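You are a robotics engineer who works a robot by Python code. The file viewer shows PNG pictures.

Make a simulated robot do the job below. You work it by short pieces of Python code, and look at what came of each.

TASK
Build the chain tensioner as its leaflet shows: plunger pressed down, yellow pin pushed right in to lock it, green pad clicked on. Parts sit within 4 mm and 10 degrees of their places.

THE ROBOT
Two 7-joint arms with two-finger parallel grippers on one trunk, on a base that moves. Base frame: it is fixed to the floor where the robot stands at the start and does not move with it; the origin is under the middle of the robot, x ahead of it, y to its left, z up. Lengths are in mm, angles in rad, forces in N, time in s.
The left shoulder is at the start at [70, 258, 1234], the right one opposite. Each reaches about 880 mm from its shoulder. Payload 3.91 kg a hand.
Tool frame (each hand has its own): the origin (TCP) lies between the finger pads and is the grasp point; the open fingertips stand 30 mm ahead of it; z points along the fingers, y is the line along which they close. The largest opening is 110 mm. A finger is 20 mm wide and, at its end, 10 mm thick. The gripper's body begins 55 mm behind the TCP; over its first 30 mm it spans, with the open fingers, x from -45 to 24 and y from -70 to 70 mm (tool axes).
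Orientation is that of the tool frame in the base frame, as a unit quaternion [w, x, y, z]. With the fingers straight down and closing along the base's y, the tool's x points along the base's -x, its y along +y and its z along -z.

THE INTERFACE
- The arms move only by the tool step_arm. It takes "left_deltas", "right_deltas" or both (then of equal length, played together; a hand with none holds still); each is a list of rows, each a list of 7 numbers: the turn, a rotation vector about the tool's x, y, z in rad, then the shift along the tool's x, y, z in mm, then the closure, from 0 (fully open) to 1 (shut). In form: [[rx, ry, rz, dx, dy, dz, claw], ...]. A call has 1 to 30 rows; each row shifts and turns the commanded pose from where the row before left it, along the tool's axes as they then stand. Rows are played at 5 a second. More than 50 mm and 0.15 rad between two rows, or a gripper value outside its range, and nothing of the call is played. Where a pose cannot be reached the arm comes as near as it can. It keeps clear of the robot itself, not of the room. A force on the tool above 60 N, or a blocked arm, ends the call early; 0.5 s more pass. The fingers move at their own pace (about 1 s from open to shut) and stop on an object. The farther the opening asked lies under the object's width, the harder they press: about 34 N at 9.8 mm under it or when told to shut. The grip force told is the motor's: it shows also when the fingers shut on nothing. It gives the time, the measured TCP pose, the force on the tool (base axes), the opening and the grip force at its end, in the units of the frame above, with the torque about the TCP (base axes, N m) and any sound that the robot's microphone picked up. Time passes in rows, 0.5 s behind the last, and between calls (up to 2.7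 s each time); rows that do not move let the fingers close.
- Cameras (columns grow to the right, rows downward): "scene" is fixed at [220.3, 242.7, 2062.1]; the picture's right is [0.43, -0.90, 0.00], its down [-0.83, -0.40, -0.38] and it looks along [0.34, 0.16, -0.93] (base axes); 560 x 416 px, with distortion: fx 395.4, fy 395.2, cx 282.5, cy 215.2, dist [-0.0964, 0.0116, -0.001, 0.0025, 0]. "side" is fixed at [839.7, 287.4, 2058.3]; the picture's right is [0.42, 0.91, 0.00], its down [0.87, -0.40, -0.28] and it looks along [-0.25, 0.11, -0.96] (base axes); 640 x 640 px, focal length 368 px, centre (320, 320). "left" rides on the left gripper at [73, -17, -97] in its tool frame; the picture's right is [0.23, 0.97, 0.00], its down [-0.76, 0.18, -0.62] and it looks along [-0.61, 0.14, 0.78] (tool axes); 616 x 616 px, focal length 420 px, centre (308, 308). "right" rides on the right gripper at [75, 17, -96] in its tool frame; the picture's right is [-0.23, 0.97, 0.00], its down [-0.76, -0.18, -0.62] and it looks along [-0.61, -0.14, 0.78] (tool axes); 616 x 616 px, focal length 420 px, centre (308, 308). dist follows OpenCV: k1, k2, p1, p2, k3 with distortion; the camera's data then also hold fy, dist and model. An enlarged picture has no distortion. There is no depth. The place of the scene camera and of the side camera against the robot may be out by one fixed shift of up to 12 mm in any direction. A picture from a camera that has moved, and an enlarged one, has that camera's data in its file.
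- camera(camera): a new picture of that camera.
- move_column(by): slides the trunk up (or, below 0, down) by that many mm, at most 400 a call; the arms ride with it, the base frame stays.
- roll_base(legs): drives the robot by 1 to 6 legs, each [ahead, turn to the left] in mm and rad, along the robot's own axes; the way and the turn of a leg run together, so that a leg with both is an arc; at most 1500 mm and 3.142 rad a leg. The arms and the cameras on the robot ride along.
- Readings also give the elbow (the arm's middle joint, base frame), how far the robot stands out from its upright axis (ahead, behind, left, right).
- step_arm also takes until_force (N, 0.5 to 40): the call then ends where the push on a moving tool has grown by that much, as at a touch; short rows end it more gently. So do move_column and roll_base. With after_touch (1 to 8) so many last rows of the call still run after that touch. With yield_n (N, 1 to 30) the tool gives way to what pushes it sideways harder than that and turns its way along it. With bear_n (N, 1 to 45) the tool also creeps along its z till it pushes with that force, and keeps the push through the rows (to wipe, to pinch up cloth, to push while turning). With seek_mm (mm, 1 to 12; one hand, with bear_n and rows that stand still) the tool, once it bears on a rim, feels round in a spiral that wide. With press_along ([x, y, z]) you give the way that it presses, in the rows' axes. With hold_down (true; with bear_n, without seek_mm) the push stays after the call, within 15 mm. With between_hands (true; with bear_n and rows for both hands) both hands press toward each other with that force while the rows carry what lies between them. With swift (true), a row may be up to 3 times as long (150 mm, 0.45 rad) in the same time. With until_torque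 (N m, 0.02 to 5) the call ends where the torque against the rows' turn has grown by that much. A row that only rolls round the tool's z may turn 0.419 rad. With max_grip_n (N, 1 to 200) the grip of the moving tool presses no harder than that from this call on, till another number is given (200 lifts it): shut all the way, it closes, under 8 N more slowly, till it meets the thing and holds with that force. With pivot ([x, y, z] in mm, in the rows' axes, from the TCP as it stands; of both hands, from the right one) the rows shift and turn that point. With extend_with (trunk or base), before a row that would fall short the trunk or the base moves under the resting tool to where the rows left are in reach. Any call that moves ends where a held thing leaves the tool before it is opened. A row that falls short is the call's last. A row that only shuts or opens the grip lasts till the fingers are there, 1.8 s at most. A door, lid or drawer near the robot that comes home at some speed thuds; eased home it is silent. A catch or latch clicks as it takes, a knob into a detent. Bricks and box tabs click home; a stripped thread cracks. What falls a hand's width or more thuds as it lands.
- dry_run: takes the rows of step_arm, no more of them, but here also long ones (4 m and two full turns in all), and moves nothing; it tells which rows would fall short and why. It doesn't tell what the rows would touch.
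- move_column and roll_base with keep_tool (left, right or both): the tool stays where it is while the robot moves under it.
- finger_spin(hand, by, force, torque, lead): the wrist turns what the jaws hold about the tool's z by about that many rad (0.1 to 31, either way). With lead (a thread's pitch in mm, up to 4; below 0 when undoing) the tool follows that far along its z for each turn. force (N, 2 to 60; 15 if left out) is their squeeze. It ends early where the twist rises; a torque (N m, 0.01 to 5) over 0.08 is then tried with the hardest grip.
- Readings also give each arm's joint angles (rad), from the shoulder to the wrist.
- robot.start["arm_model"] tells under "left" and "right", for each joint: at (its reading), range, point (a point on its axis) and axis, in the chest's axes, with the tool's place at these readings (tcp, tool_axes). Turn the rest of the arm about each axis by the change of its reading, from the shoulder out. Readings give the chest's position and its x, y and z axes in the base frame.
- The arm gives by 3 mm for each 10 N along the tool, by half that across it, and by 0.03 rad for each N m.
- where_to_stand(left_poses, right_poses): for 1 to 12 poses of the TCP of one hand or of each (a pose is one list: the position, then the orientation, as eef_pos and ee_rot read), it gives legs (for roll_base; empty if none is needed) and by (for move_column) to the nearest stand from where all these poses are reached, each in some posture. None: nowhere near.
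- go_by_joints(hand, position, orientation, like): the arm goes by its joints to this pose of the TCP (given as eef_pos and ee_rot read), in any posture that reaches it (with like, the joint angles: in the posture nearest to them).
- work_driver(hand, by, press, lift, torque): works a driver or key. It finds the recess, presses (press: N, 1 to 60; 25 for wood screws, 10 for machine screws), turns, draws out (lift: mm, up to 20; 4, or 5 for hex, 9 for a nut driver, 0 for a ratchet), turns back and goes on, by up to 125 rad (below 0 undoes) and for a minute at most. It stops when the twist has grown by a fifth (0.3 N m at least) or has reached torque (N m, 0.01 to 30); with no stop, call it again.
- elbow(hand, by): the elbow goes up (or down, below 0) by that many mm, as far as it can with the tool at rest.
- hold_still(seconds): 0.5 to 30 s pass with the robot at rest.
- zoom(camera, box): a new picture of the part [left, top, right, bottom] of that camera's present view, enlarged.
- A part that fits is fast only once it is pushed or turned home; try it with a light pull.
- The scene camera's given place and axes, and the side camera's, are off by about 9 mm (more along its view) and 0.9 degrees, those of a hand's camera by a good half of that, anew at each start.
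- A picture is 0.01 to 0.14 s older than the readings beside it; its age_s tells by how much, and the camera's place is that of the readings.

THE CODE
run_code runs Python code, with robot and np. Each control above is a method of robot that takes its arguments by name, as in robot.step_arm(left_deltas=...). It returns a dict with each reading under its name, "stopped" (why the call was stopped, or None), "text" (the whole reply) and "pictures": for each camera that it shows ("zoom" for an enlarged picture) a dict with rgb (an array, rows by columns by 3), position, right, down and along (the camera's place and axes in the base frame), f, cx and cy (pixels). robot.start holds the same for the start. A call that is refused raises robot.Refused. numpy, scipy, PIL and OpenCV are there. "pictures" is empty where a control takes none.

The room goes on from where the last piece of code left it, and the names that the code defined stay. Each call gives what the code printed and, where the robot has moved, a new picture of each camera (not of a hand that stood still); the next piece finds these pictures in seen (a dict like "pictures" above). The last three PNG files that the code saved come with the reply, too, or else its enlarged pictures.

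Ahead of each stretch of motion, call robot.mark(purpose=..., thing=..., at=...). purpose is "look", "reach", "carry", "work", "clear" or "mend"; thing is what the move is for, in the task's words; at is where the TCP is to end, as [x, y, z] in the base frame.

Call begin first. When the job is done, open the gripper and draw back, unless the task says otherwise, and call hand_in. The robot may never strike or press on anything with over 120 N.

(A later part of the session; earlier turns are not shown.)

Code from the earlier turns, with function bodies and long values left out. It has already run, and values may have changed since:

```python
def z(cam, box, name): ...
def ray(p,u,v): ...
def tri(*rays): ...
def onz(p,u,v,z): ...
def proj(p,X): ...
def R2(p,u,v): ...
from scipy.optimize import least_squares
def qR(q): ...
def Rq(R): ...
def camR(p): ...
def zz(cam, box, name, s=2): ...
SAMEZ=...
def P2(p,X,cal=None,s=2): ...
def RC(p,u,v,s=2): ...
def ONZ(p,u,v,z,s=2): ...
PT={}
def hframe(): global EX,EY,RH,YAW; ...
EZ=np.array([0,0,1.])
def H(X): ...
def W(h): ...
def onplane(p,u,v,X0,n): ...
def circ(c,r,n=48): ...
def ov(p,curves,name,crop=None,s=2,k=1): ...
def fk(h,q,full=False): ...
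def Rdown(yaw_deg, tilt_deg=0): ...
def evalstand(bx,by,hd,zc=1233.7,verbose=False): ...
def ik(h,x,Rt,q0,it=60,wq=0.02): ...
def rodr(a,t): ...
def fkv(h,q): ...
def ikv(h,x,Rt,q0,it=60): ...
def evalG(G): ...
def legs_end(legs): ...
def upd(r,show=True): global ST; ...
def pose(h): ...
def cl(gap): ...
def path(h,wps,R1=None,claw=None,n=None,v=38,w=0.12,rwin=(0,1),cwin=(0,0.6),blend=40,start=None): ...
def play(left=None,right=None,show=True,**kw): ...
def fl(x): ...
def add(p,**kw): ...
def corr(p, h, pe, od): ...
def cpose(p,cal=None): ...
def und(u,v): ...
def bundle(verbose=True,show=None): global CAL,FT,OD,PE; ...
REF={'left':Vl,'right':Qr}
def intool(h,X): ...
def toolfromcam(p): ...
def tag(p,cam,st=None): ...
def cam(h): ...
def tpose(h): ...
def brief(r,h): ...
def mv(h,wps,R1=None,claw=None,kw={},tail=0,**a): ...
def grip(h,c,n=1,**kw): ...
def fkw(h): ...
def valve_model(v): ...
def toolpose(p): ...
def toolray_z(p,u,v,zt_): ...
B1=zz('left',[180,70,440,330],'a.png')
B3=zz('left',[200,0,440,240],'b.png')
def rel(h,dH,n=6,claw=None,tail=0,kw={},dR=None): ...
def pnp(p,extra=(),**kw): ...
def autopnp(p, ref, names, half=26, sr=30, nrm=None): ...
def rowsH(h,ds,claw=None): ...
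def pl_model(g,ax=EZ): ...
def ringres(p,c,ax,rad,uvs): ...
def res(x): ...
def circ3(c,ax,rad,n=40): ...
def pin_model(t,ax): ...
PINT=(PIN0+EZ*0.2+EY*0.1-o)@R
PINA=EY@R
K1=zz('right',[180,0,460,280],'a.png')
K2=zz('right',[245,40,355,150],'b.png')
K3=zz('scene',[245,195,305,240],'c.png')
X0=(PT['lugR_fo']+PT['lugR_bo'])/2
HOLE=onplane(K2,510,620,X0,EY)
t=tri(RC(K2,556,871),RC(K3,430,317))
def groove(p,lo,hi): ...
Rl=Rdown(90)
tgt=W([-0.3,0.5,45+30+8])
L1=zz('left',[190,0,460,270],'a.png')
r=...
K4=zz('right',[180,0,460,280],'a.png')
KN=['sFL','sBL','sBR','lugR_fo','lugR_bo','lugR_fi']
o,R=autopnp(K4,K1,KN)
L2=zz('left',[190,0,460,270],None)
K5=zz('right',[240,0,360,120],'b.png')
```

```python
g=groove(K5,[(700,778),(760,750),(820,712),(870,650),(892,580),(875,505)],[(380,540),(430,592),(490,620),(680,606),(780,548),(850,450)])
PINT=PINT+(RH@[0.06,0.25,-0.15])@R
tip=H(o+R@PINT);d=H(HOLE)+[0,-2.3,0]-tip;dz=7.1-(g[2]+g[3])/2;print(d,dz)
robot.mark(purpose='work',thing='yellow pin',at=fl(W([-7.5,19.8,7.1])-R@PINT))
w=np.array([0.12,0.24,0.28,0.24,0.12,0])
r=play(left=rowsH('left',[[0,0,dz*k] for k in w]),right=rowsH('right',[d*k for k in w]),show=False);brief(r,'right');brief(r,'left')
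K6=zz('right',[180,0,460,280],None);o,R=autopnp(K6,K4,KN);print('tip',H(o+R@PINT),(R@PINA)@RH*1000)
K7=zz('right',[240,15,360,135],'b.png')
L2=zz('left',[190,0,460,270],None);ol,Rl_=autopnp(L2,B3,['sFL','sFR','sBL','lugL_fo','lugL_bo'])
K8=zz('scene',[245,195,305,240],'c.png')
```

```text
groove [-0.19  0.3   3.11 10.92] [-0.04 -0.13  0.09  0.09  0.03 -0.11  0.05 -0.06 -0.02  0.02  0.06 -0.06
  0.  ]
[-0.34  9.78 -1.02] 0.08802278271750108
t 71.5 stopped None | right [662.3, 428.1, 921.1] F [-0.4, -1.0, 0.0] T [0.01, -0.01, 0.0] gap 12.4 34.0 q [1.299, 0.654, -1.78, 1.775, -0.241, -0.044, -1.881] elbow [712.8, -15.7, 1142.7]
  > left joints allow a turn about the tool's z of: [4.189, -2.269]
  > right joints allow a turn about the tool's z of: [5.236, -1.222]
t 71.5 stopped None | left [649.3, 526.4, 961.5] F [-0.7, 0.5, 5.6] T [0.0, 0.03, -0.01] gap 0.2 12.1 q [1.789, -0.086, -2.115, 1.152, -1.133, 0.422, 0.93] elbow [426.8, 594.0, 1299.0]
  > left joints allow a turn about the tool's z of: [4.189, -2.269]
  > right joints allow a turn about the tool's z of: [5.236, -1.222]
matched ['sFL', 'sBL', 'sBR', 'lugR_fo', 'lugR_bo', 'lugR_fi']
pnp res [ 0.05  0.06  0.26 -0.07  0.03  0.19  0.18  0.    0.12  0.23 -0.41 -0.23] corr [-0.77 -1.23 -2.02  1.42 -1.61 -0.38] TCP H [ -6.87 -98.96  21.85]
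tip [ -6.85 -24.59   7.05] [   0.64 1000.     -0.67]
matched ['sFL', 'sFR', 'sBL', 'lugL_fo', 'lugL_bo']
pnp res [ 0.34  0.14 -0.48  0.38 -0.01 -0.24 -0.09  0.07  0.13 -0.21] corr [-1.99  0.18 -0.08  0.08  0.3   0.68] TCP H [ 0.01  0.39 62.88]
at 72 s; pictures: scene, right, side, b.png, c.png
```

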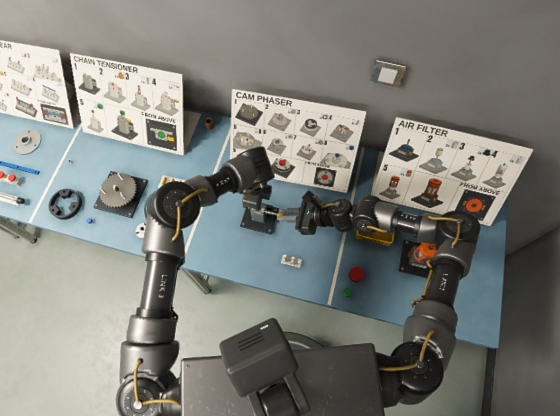

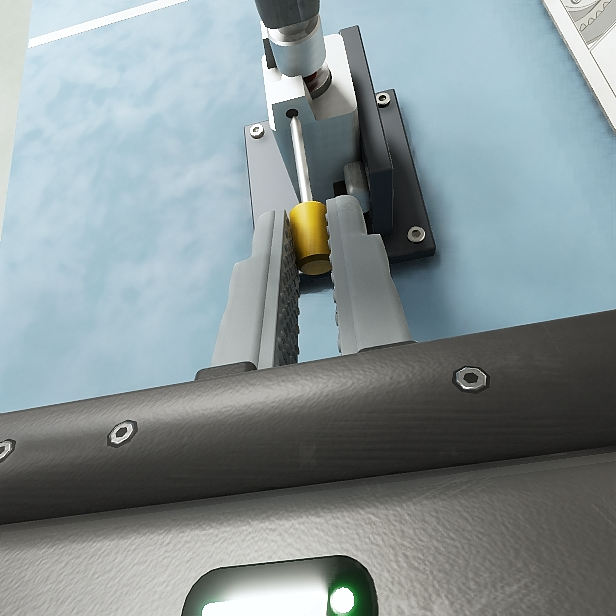

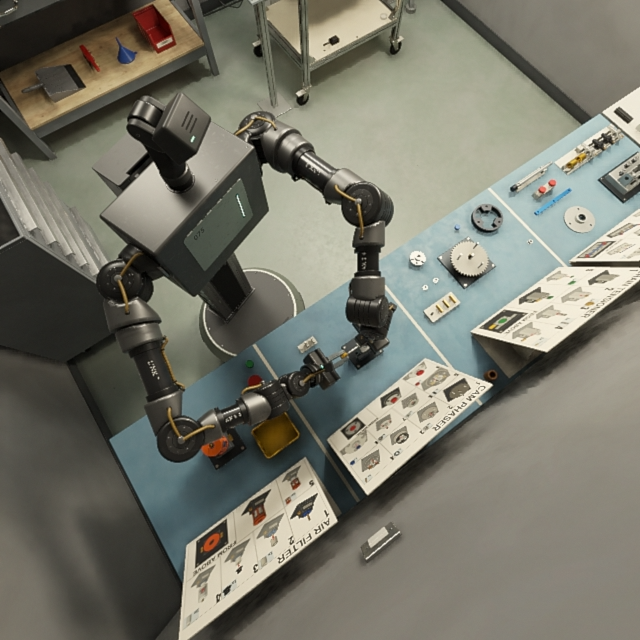

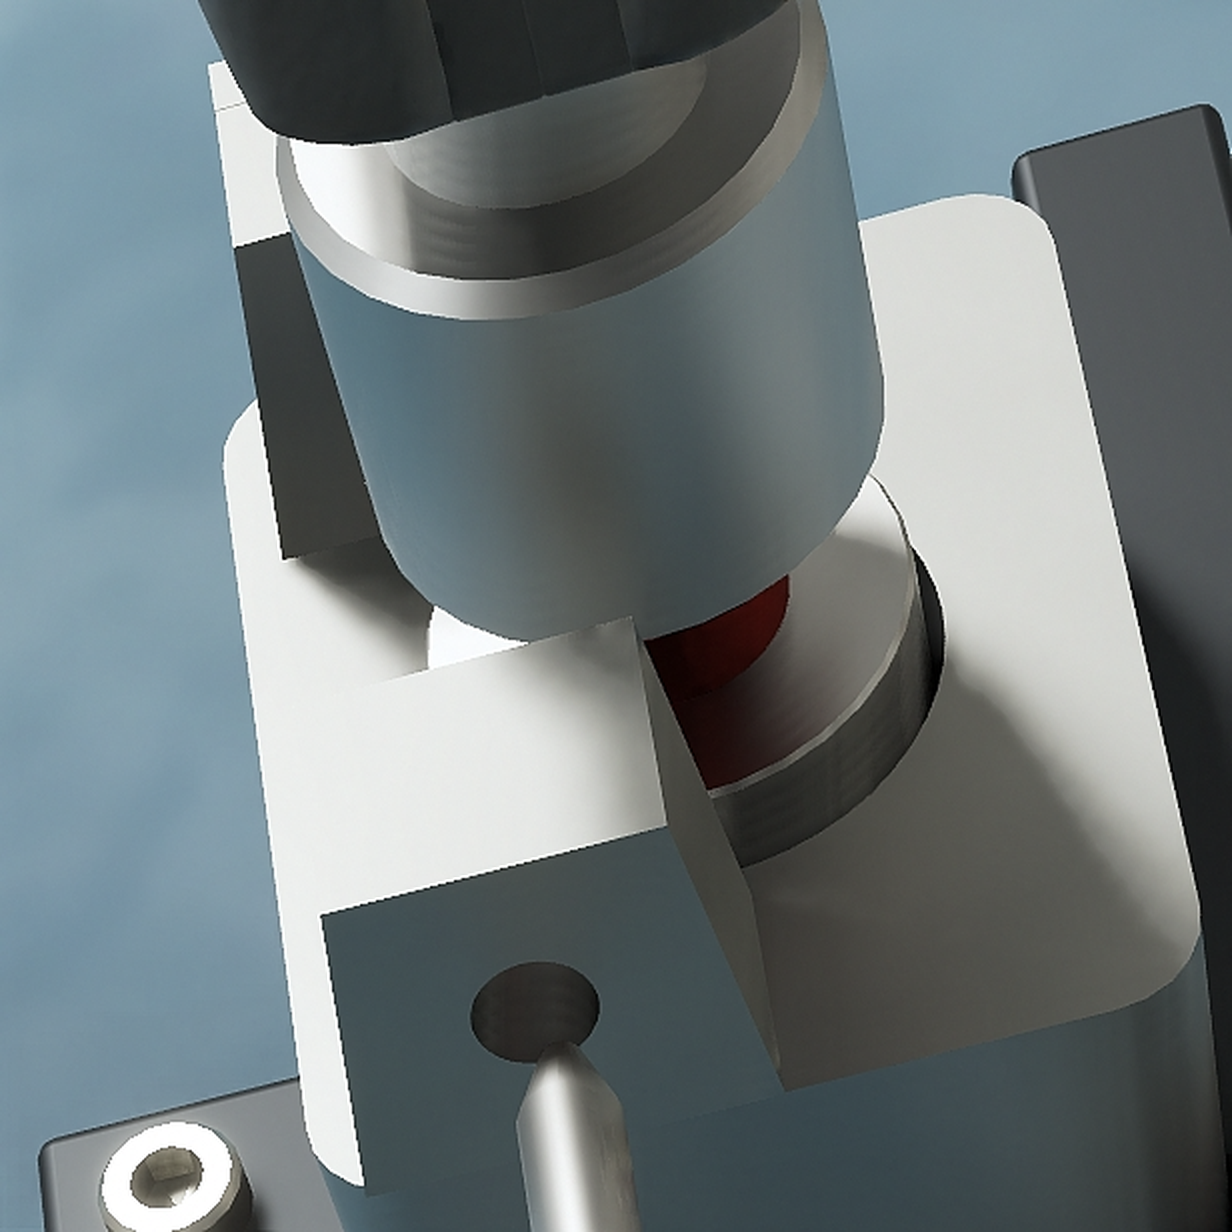

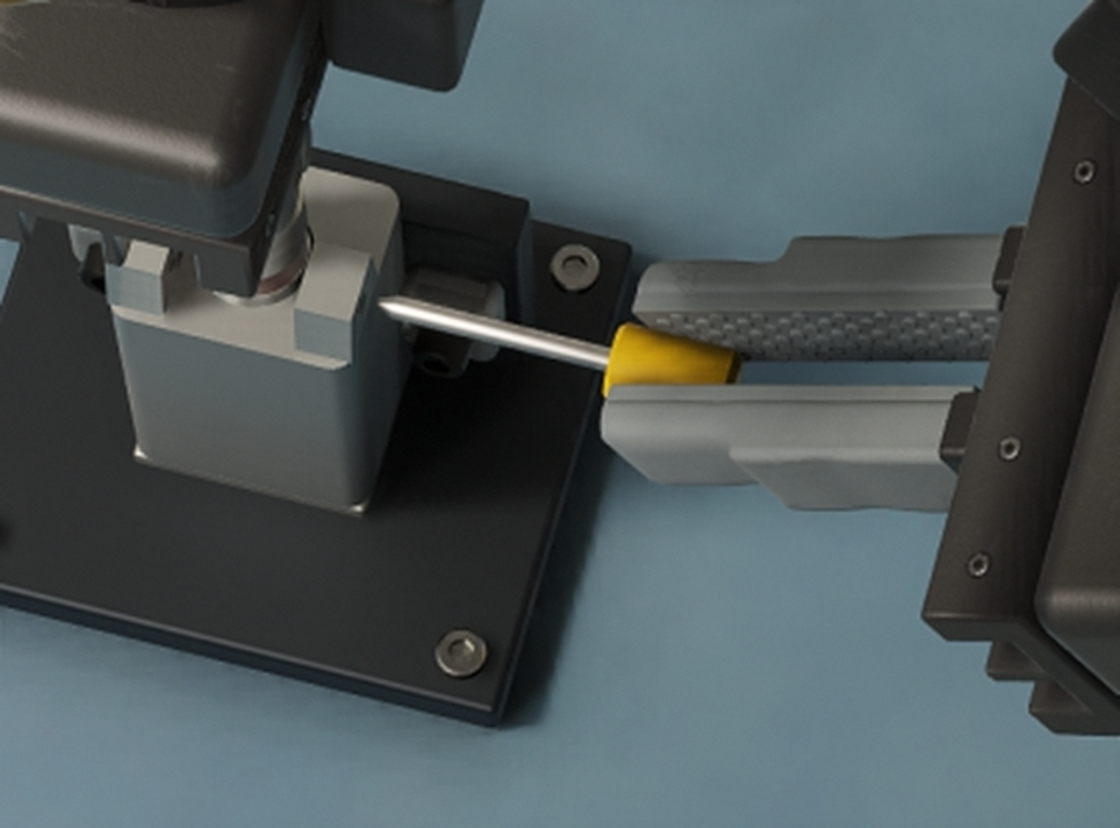

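```python
r=play(right=rowsH('right',[[-0.35,0.7,0],[-0.3,1.2,0],[0,1.5,0],[0,1.8,0],[0,2.4,0]]+[[0,3,0]]*8+[[0,1.5,0]]),show=False,until_force=6);brief(r,'right');brief(r,'left')
K9=zz('right',[180,0,460,280],'a.png');o,R=autopnp(K9,K6,KN);print('tip',H(o+R@PINT),(R@PINA)@RH*1000)
L2=zz('left',[240,120,360,240],'b.png')
```

```text
t 74.9 stopped None | right [656.5, 462.6, 920.5] F [0.2, -0.8, -0.6] T [0.02, 0.0, 0.07] gap 12.4 33.7 q [1.297, 0.569, -1.765, 1.714, -0.255, -0.059, -1.861] elbow [712.0, 18.2, 1140.8]
  > right joints allow a turn about the tool's z of: [5.236, -1.396]
t 74.9 stopped None | left [649.4, 526.4, 961.5] F [0.3, 0.2, 5.6] T [0.02, -0.03, 0.02] gap 0.2 13.4 q [1.789, -0.086, -2.115, 1.152, -1.133, 0.422, 0.93] elbow [426.8, 594.0, 1299.0]
  > right joints allow a turn about the tool's z of: [5.236, -1.396]
matched ['sFL', 'sBL', 'lugR_fo', 'lugR_bo', 'lugR_fi']
pnp res [ 1.02  0.69 -0.79  0.13  0.69  3.05 -0.25  2.73 -0.55 -6.37] corr [-1.82  1.11 -2.27  0.31 -1.08  0.8 ] TCP H [ -7.14 -65.03  22.1 ]
tip [-7.14  9.33  7.21] [   0.8  1000.     -1.81]
at 75 s; pictures: scene, right, side, a.png, b.png
```

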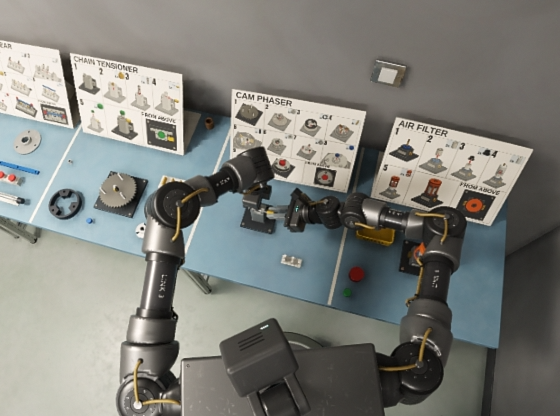

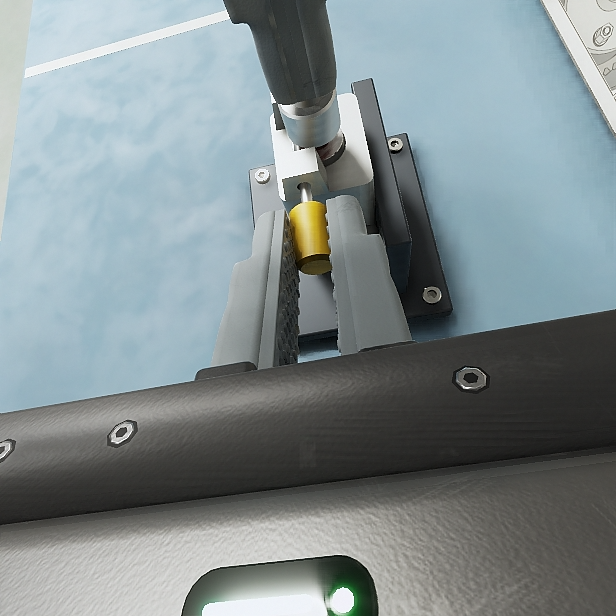

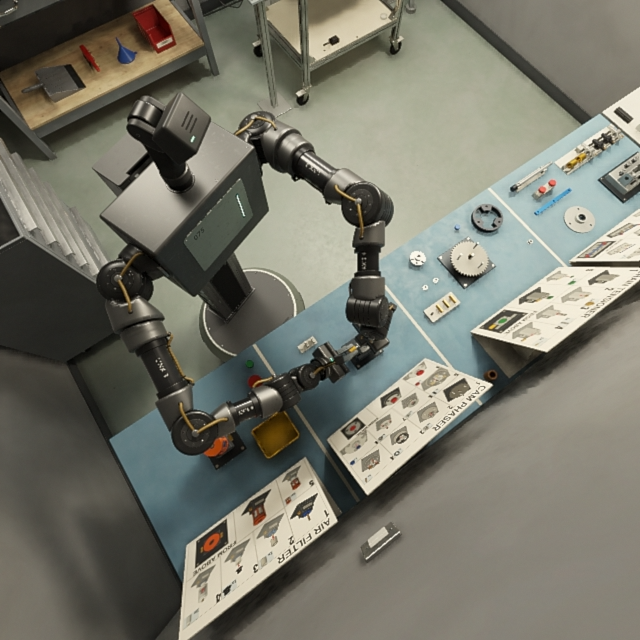

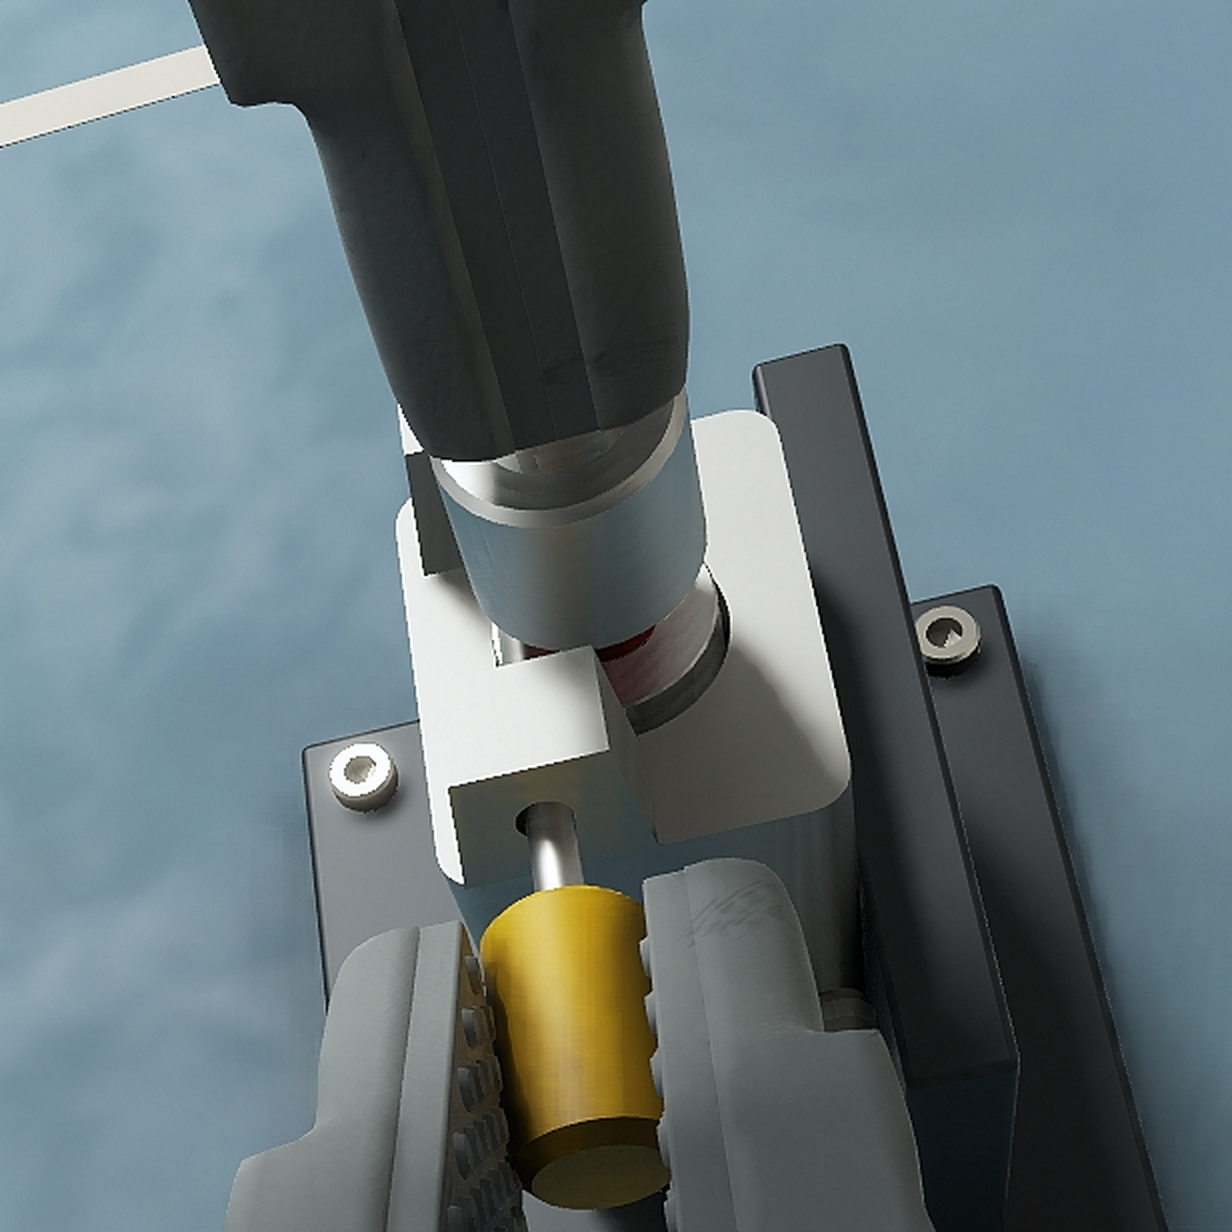

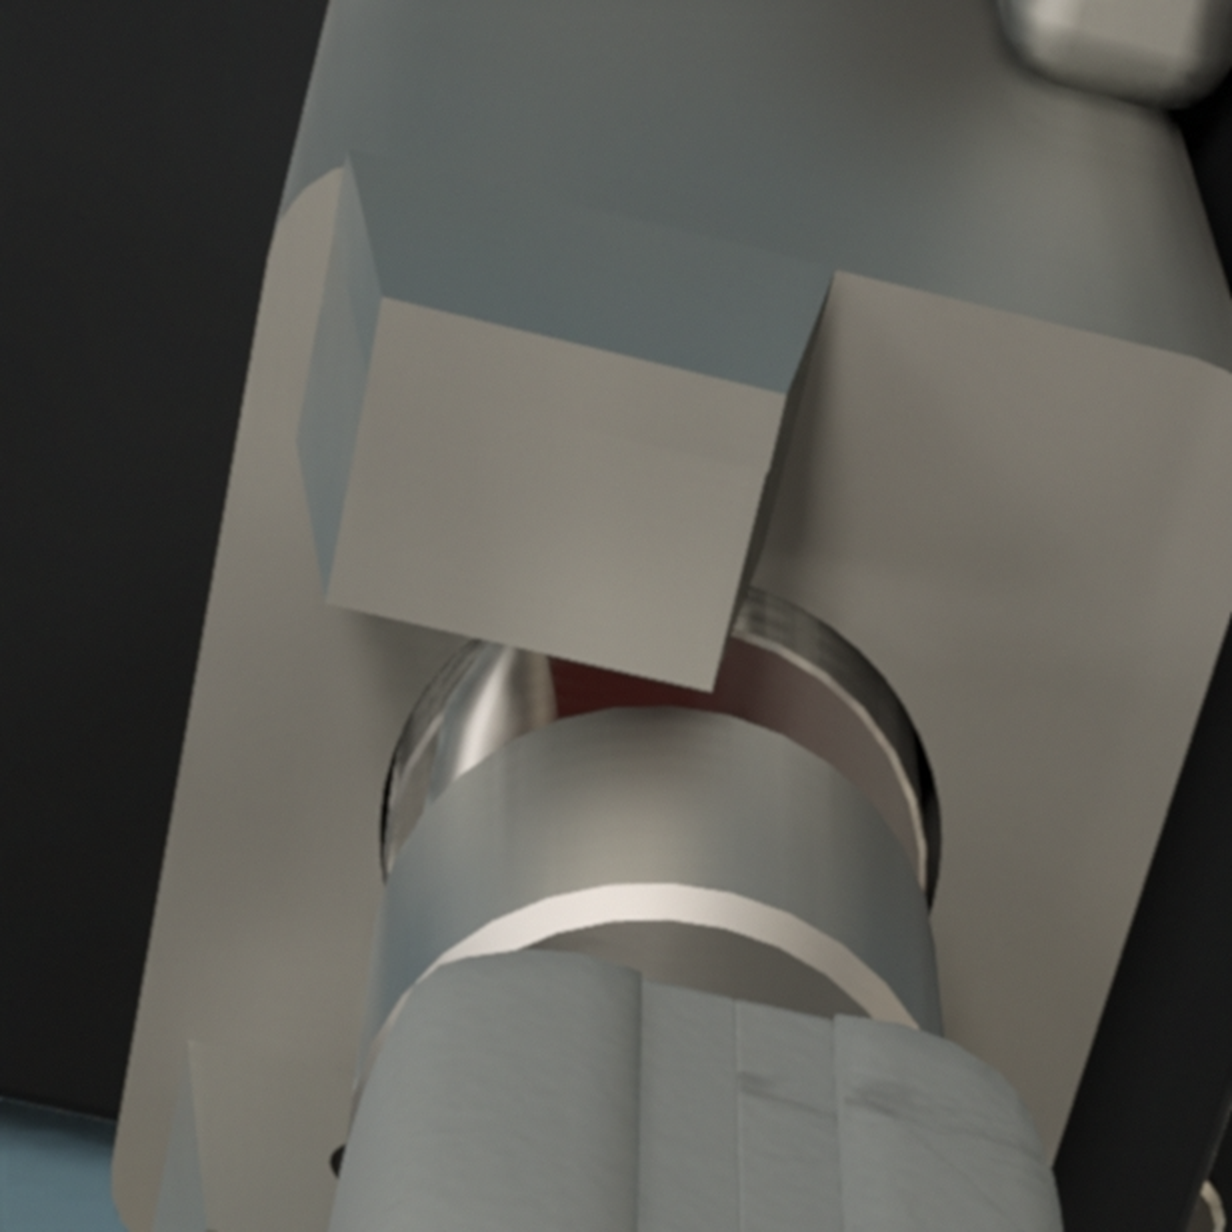

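```python
r=play(right=rowsH('right',[[-0.2,1,0],[-0.15,1.5,-0.1]]+[[0,1.5,0]]*4+[[0,0.8,0]]*7),show=False,until_force=9);brief(r,'right');brief(r,'left')
K10=zz('right',[180,40,460,320],'a.png');o,R=autopnp(K10,K9,['sFL','sBL','lugR_fo','lugR_bo']);print('tip',H(o+R@PINT),(R@PINA)@RH*1000)
K8=zz('scene',[245,195,305,240],'c.png')
L2=zz('left',[240,120,360,240],'b.png')
```

```text
t 77.6 stopped None | right [652.6, 471.2, 920.7] F [3.1, -5.3, 0.8] T [-0.04, 0.02, -0.03] gap 12.4 34.0 q [1.297, 0.541, -1.759, 1.698, -0.26, -0.073, -1.85] elbow [708.3, 32.8, 1135.2]
  > right joints allow a turn about the tool's z of: [5.411, -1.396]
t 77.6 stopped None | left [652.1, 526.2, 962.0] F [0.2, 1.2, 6.3] T [0.06, -0.02, 0.01] gap 0.2 12.7 q [1.789, -0.086, -2.117, 1.152, -1.134, 0.422, 0.93] elbow [426.8, 594.0, 1299.0]
  > right joints allow a turn about the tool's z of: [5.411, -1.396]
matched ['sFL', 'sBL', 'lugR_fo', 'lugR_bo']
pnp res [-0.28 -0.19  0.29  0.42  0.17  0.04 -0.14 -0.14] corr [-1.58  0.69 -1.28  0.59 -0.56 -0.19] TCP H [ -8.1  -54.75  22.25]
tip [-7.91 19.59  7.31] [  3.02 999.99  -2.6 ]
at 78 s; pictures: scene, right, side, a.png, c.png, b.png
```

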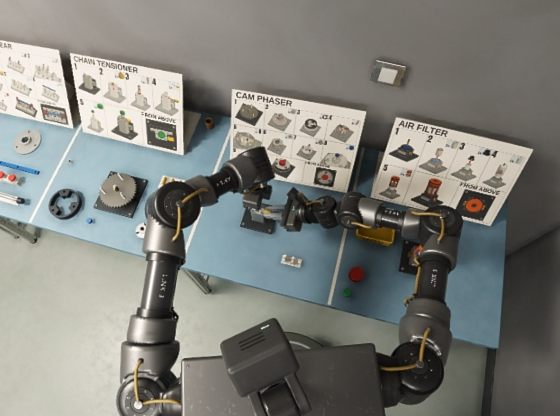

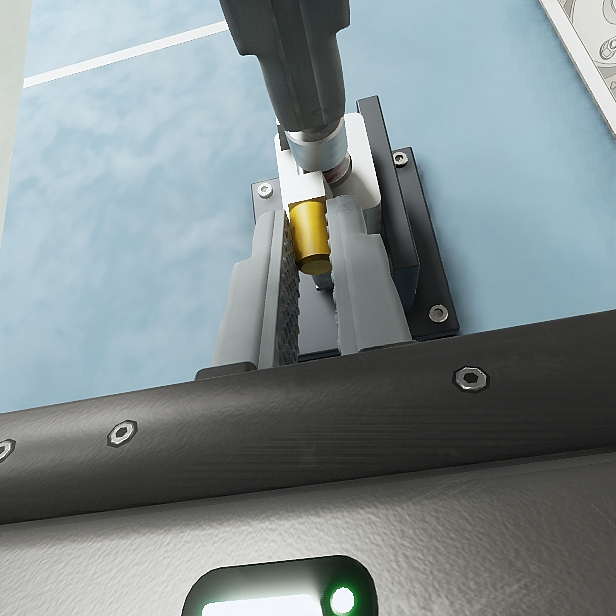

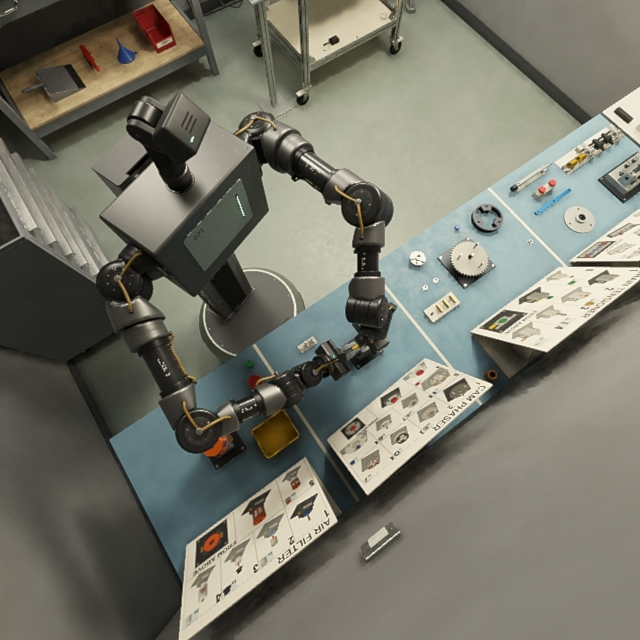

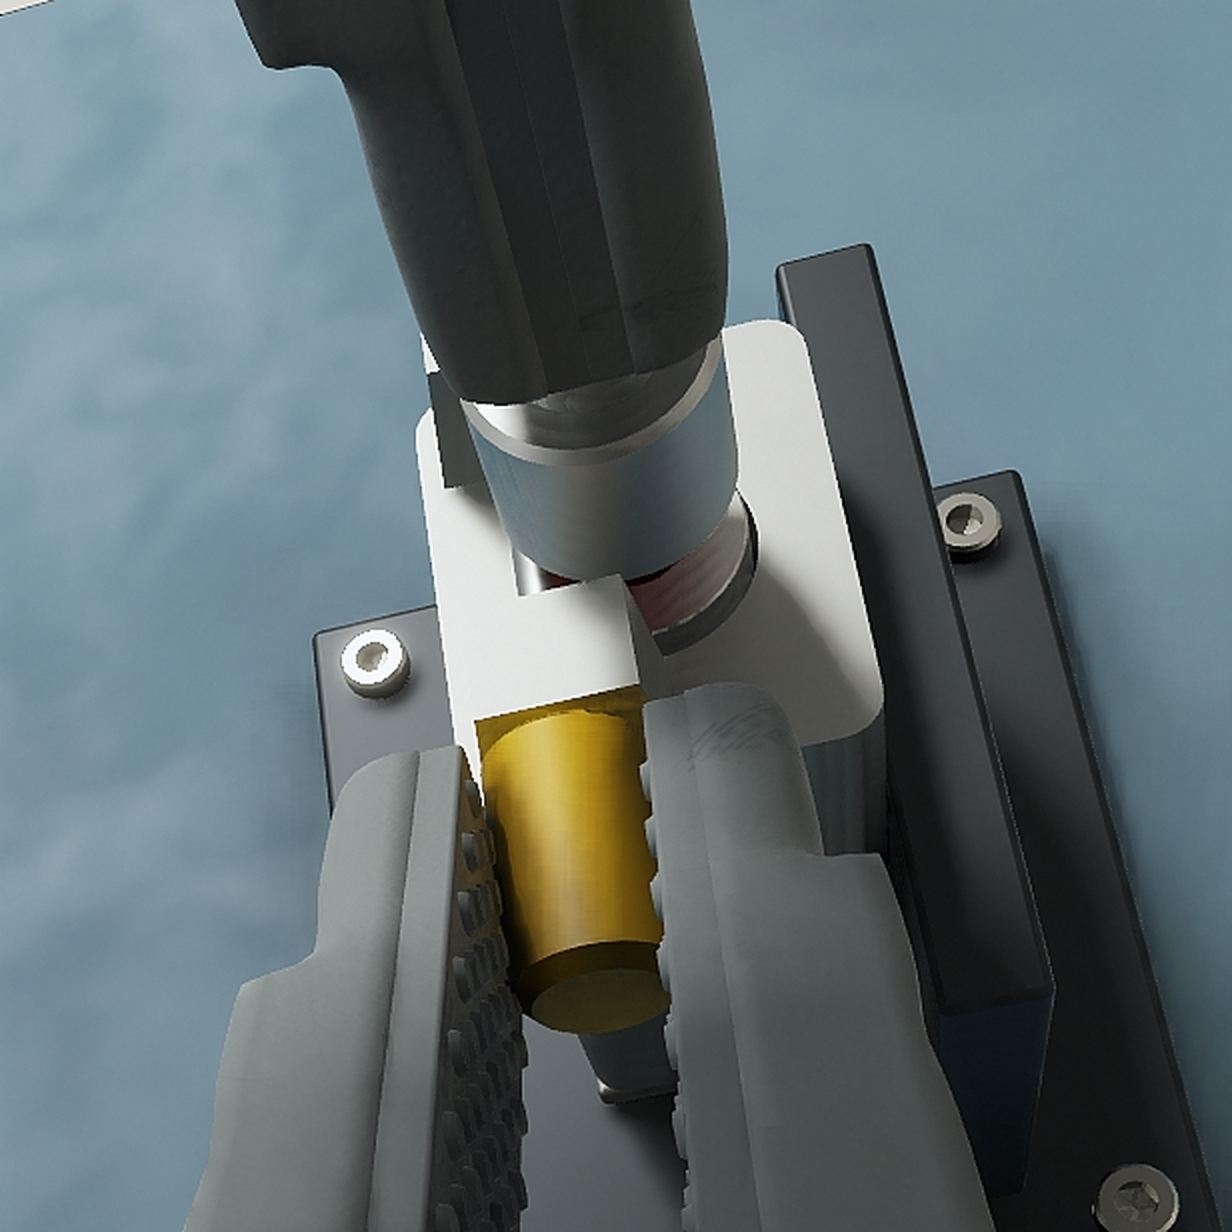

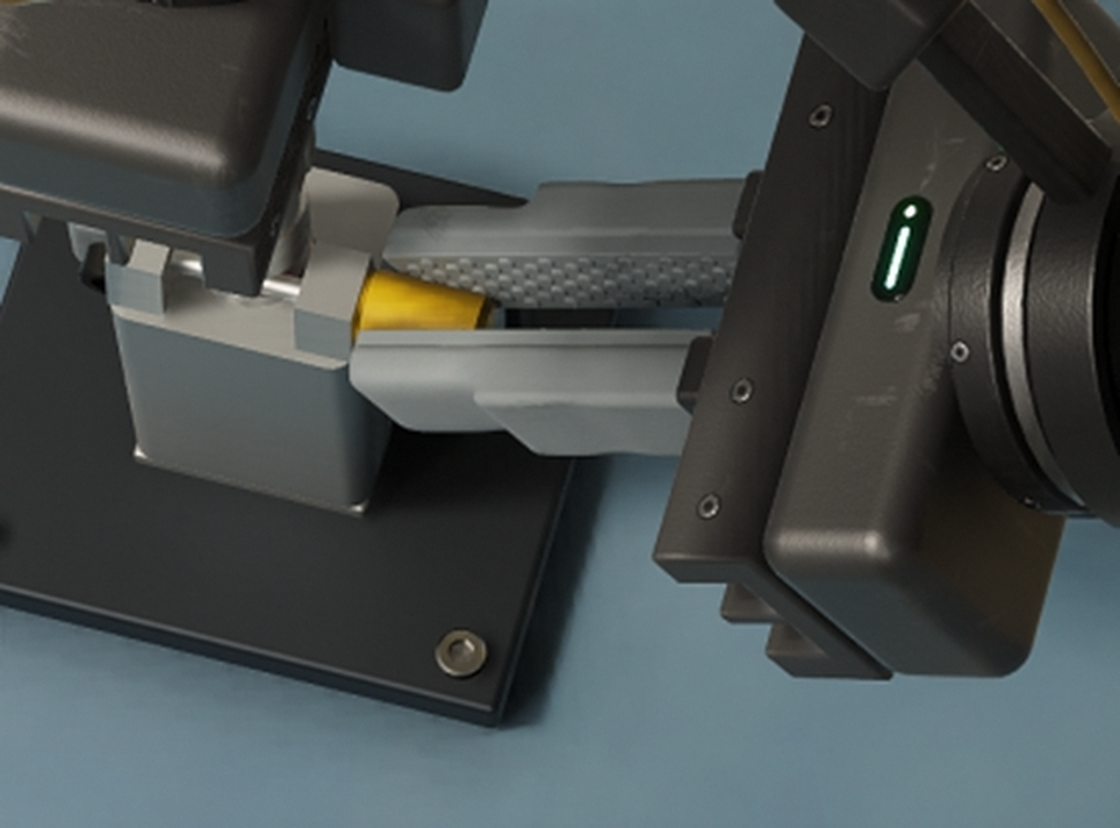

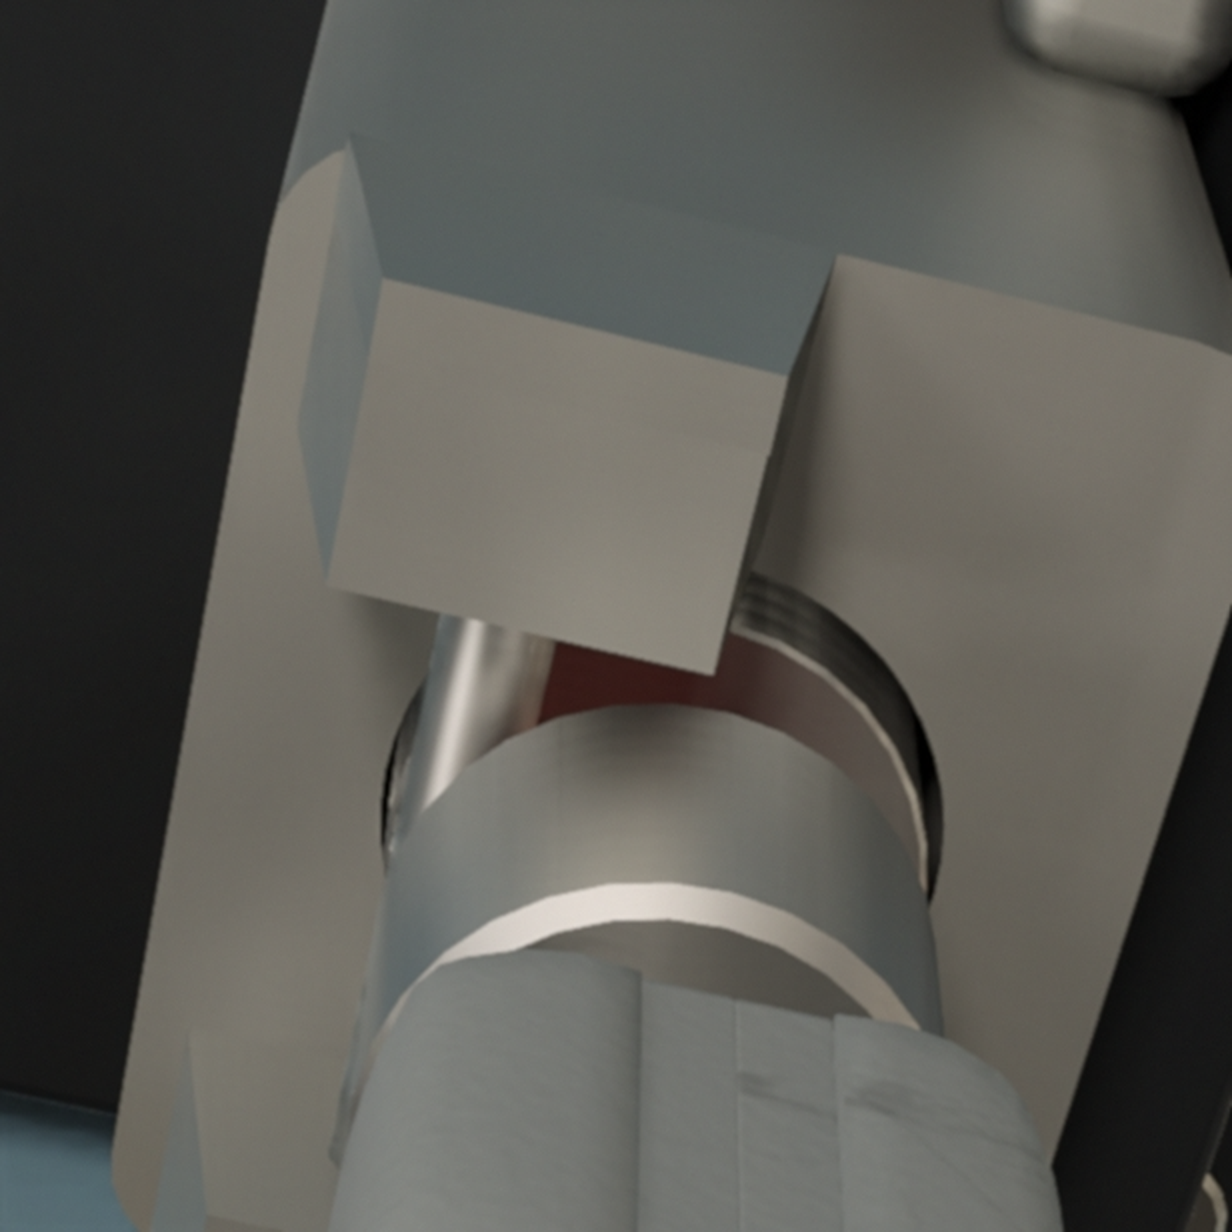

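```python
tgt=W([-60,200,190])
robot.mark(purpose='clear',thing='plunger',at=fl(tgt))
p0,R0=tpose('left')
rows=rowsH('left',[[0,0,1],[0,0,1.5],[0,0,2],[0,0,3.5]])+path('left',[p0+EZ*45,tgt],None,0.0,start=(p0+EZ*8,R0),n=12,cwin=(0.25,1),blend=25)
r=play(left=rows,show=False);brief(r,'left');brief(r,'right')
K10=zz('right',[180,40,460,320],'a.png');o,R=autopnp(K10,K9,['sFL','sBL','lugR_fo','lugR_bo']);print('tip',H(o+R@PINT))
K8=zz('scene',[238,188,286,224],'c.png')
```

```text
t 81.1 stopped None | left [555.0, 712.8, 1086.0] F [0.4, -0.1, -0.1] T [-0.04, 0.02, 0.01] gap 110.0 0.0 q [2.063, 0.351, -2.175, 1.384, -1.239, 0.527, 0.639] elbow [310.6, 715.6, 1392.6]
  > left joints allow a turn about the tool's z of: [3.84, -2.443]
t 81.1 stopped None | right [652.7, 471.2, 920.8] F [2.5, -6.4, 1.1] T [0.0, -0.04, -0.04] gap 12.4 34.0 q [1.309, 0.539, -1.784, 1.7, -0.241, -0.072, -1.843] elbow [712.2, 28.9, 1139.4]
  > left joints allow a turn about the tool's z of: [3.84, -2.443]
matched ['sFL', 'sBL', 'lugR_fo', 'lugR_bo']
pnp res [-0.23 -0.26  0.28  0.46  0.16  0.06 -0.15 -0.13] corr [-1.48  0.62 -1.62  0.57 -0.6  -0.28] TCP H [ -8.06 -54.76  22.32]
tip [-7.86 19.6   7.48]
at 81 s; pictures: scene, left, side, a.png, c.png
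```

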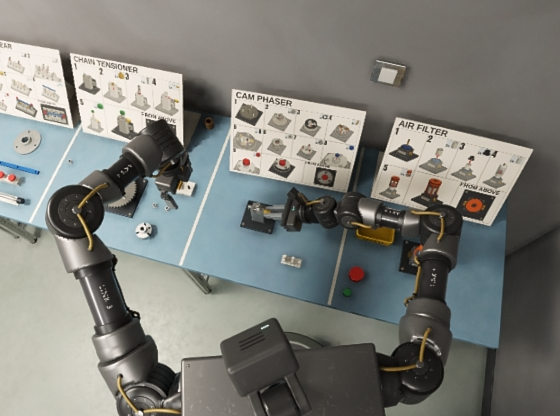

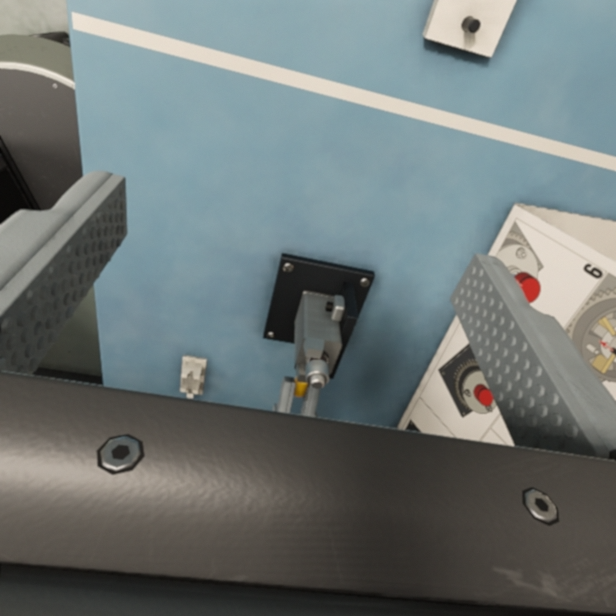

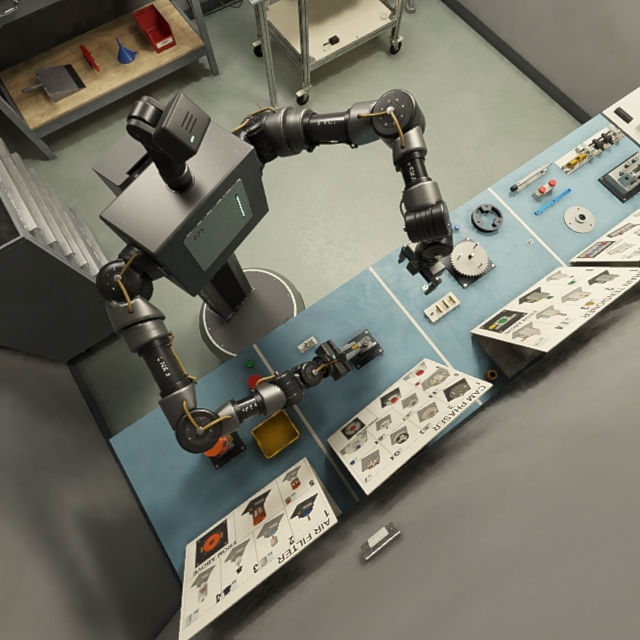

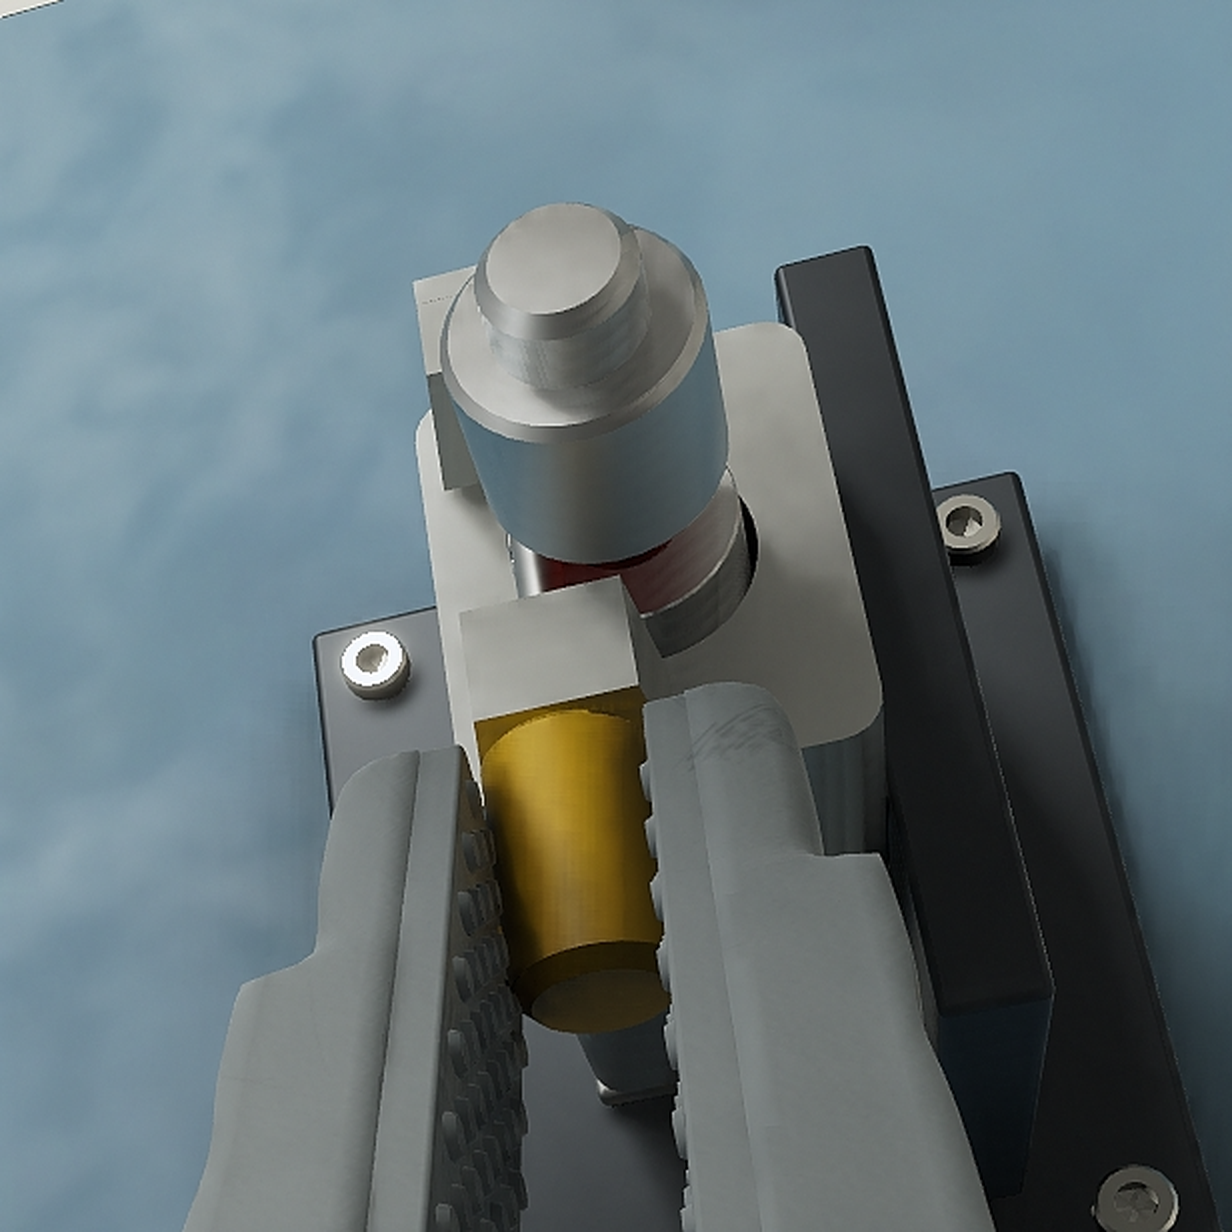

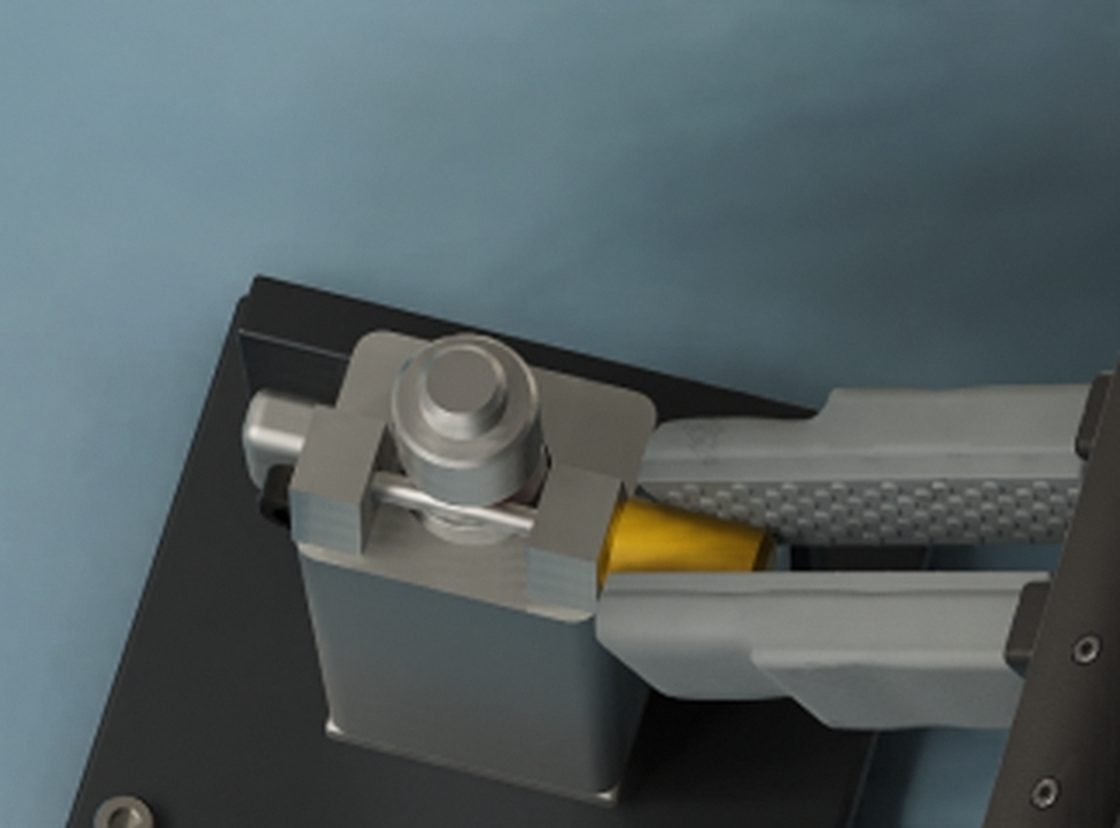

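```python
PT['pltop2']=tri(RC(K10,554,259),RC(K8,464,380))[0];print(H(PT['pltop2']))
Rg=Rdown(118);pre=PT['pad']+EZ*50
wps=[o-EY*40+EZ*12,pre+EZ*45,pre]
rows=path('right',wps,Rg,cl(46),start=(o,R),n=17,rwin=(0.1,0.9),blend=25)
t=robot.dry_run(right_deltas=rows)['text'];print(t);assert 'every row' in t
robot.mark(purpose='clear',thing='yellow pin',at=fl(o))
r=play(right=rowsH('right',[[0.2,-0.7,0.1]])+[[0,0,0,0,0,0,cl(28)]],show=False);brief(r,'right')
robot.mark(purpose='reach',thing='green pad',at=fl(pre))
r=mv('right',wps,Rg,cl(46),n=17,rwin=(0.1,0.9),cwin=(0.2,0.7),blend=25,tail=1)
M1=zz('right',[190,70,430,310],None)
def pad_model(g): return [circ(g,10.4),circ(g-EZ*2.5,13),circ(g-EZ*13.5,12.8)]
ov(M1,pad_model(PT['pad']),'a.png');print(P2(M1,PT['pad']),intool('right',PT['pad']))
D1=zz('side',[340,325,385,370],'b.png')
D2=zz('scene',[238,188,286,224],'c.png')
```

```text
[-0.64 -0.43 34.61]
every row is in reach
t 82.2 stopped None | right [653.0, 474.3, 921.2] F [0.4, -0.4, 0.4] T [0.0, 0.01, 0.02] gap 28.8 0.0 q [1.309, 0.534, -1.782, 1.696, -0.241, -0.072, -1.841] elbow [711.3, 32.0, 1139.7]
  > right joints allow a turn about the tool's z of: [5.236, -1.396]
t 86.4 stopped None | right [542.5, 162.8, 882.0] F [0.4, -0.6, -0.3] T [0.02, 0.01, -0.03] gap 45.6 0.1 q [1.754, 0.433, -2.334, 2.47, -0.97, -0.398, -1.449] elbow [719.8, 64.5, 1278.1]
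  > right joints allow a turn about the tool's z of: [4.363, -1.571]
[623.7  722.09] [-1.   -0.24 48.5 ]
at 86 s; pictures: scene, right, side, a.png, b.png, c.png
```

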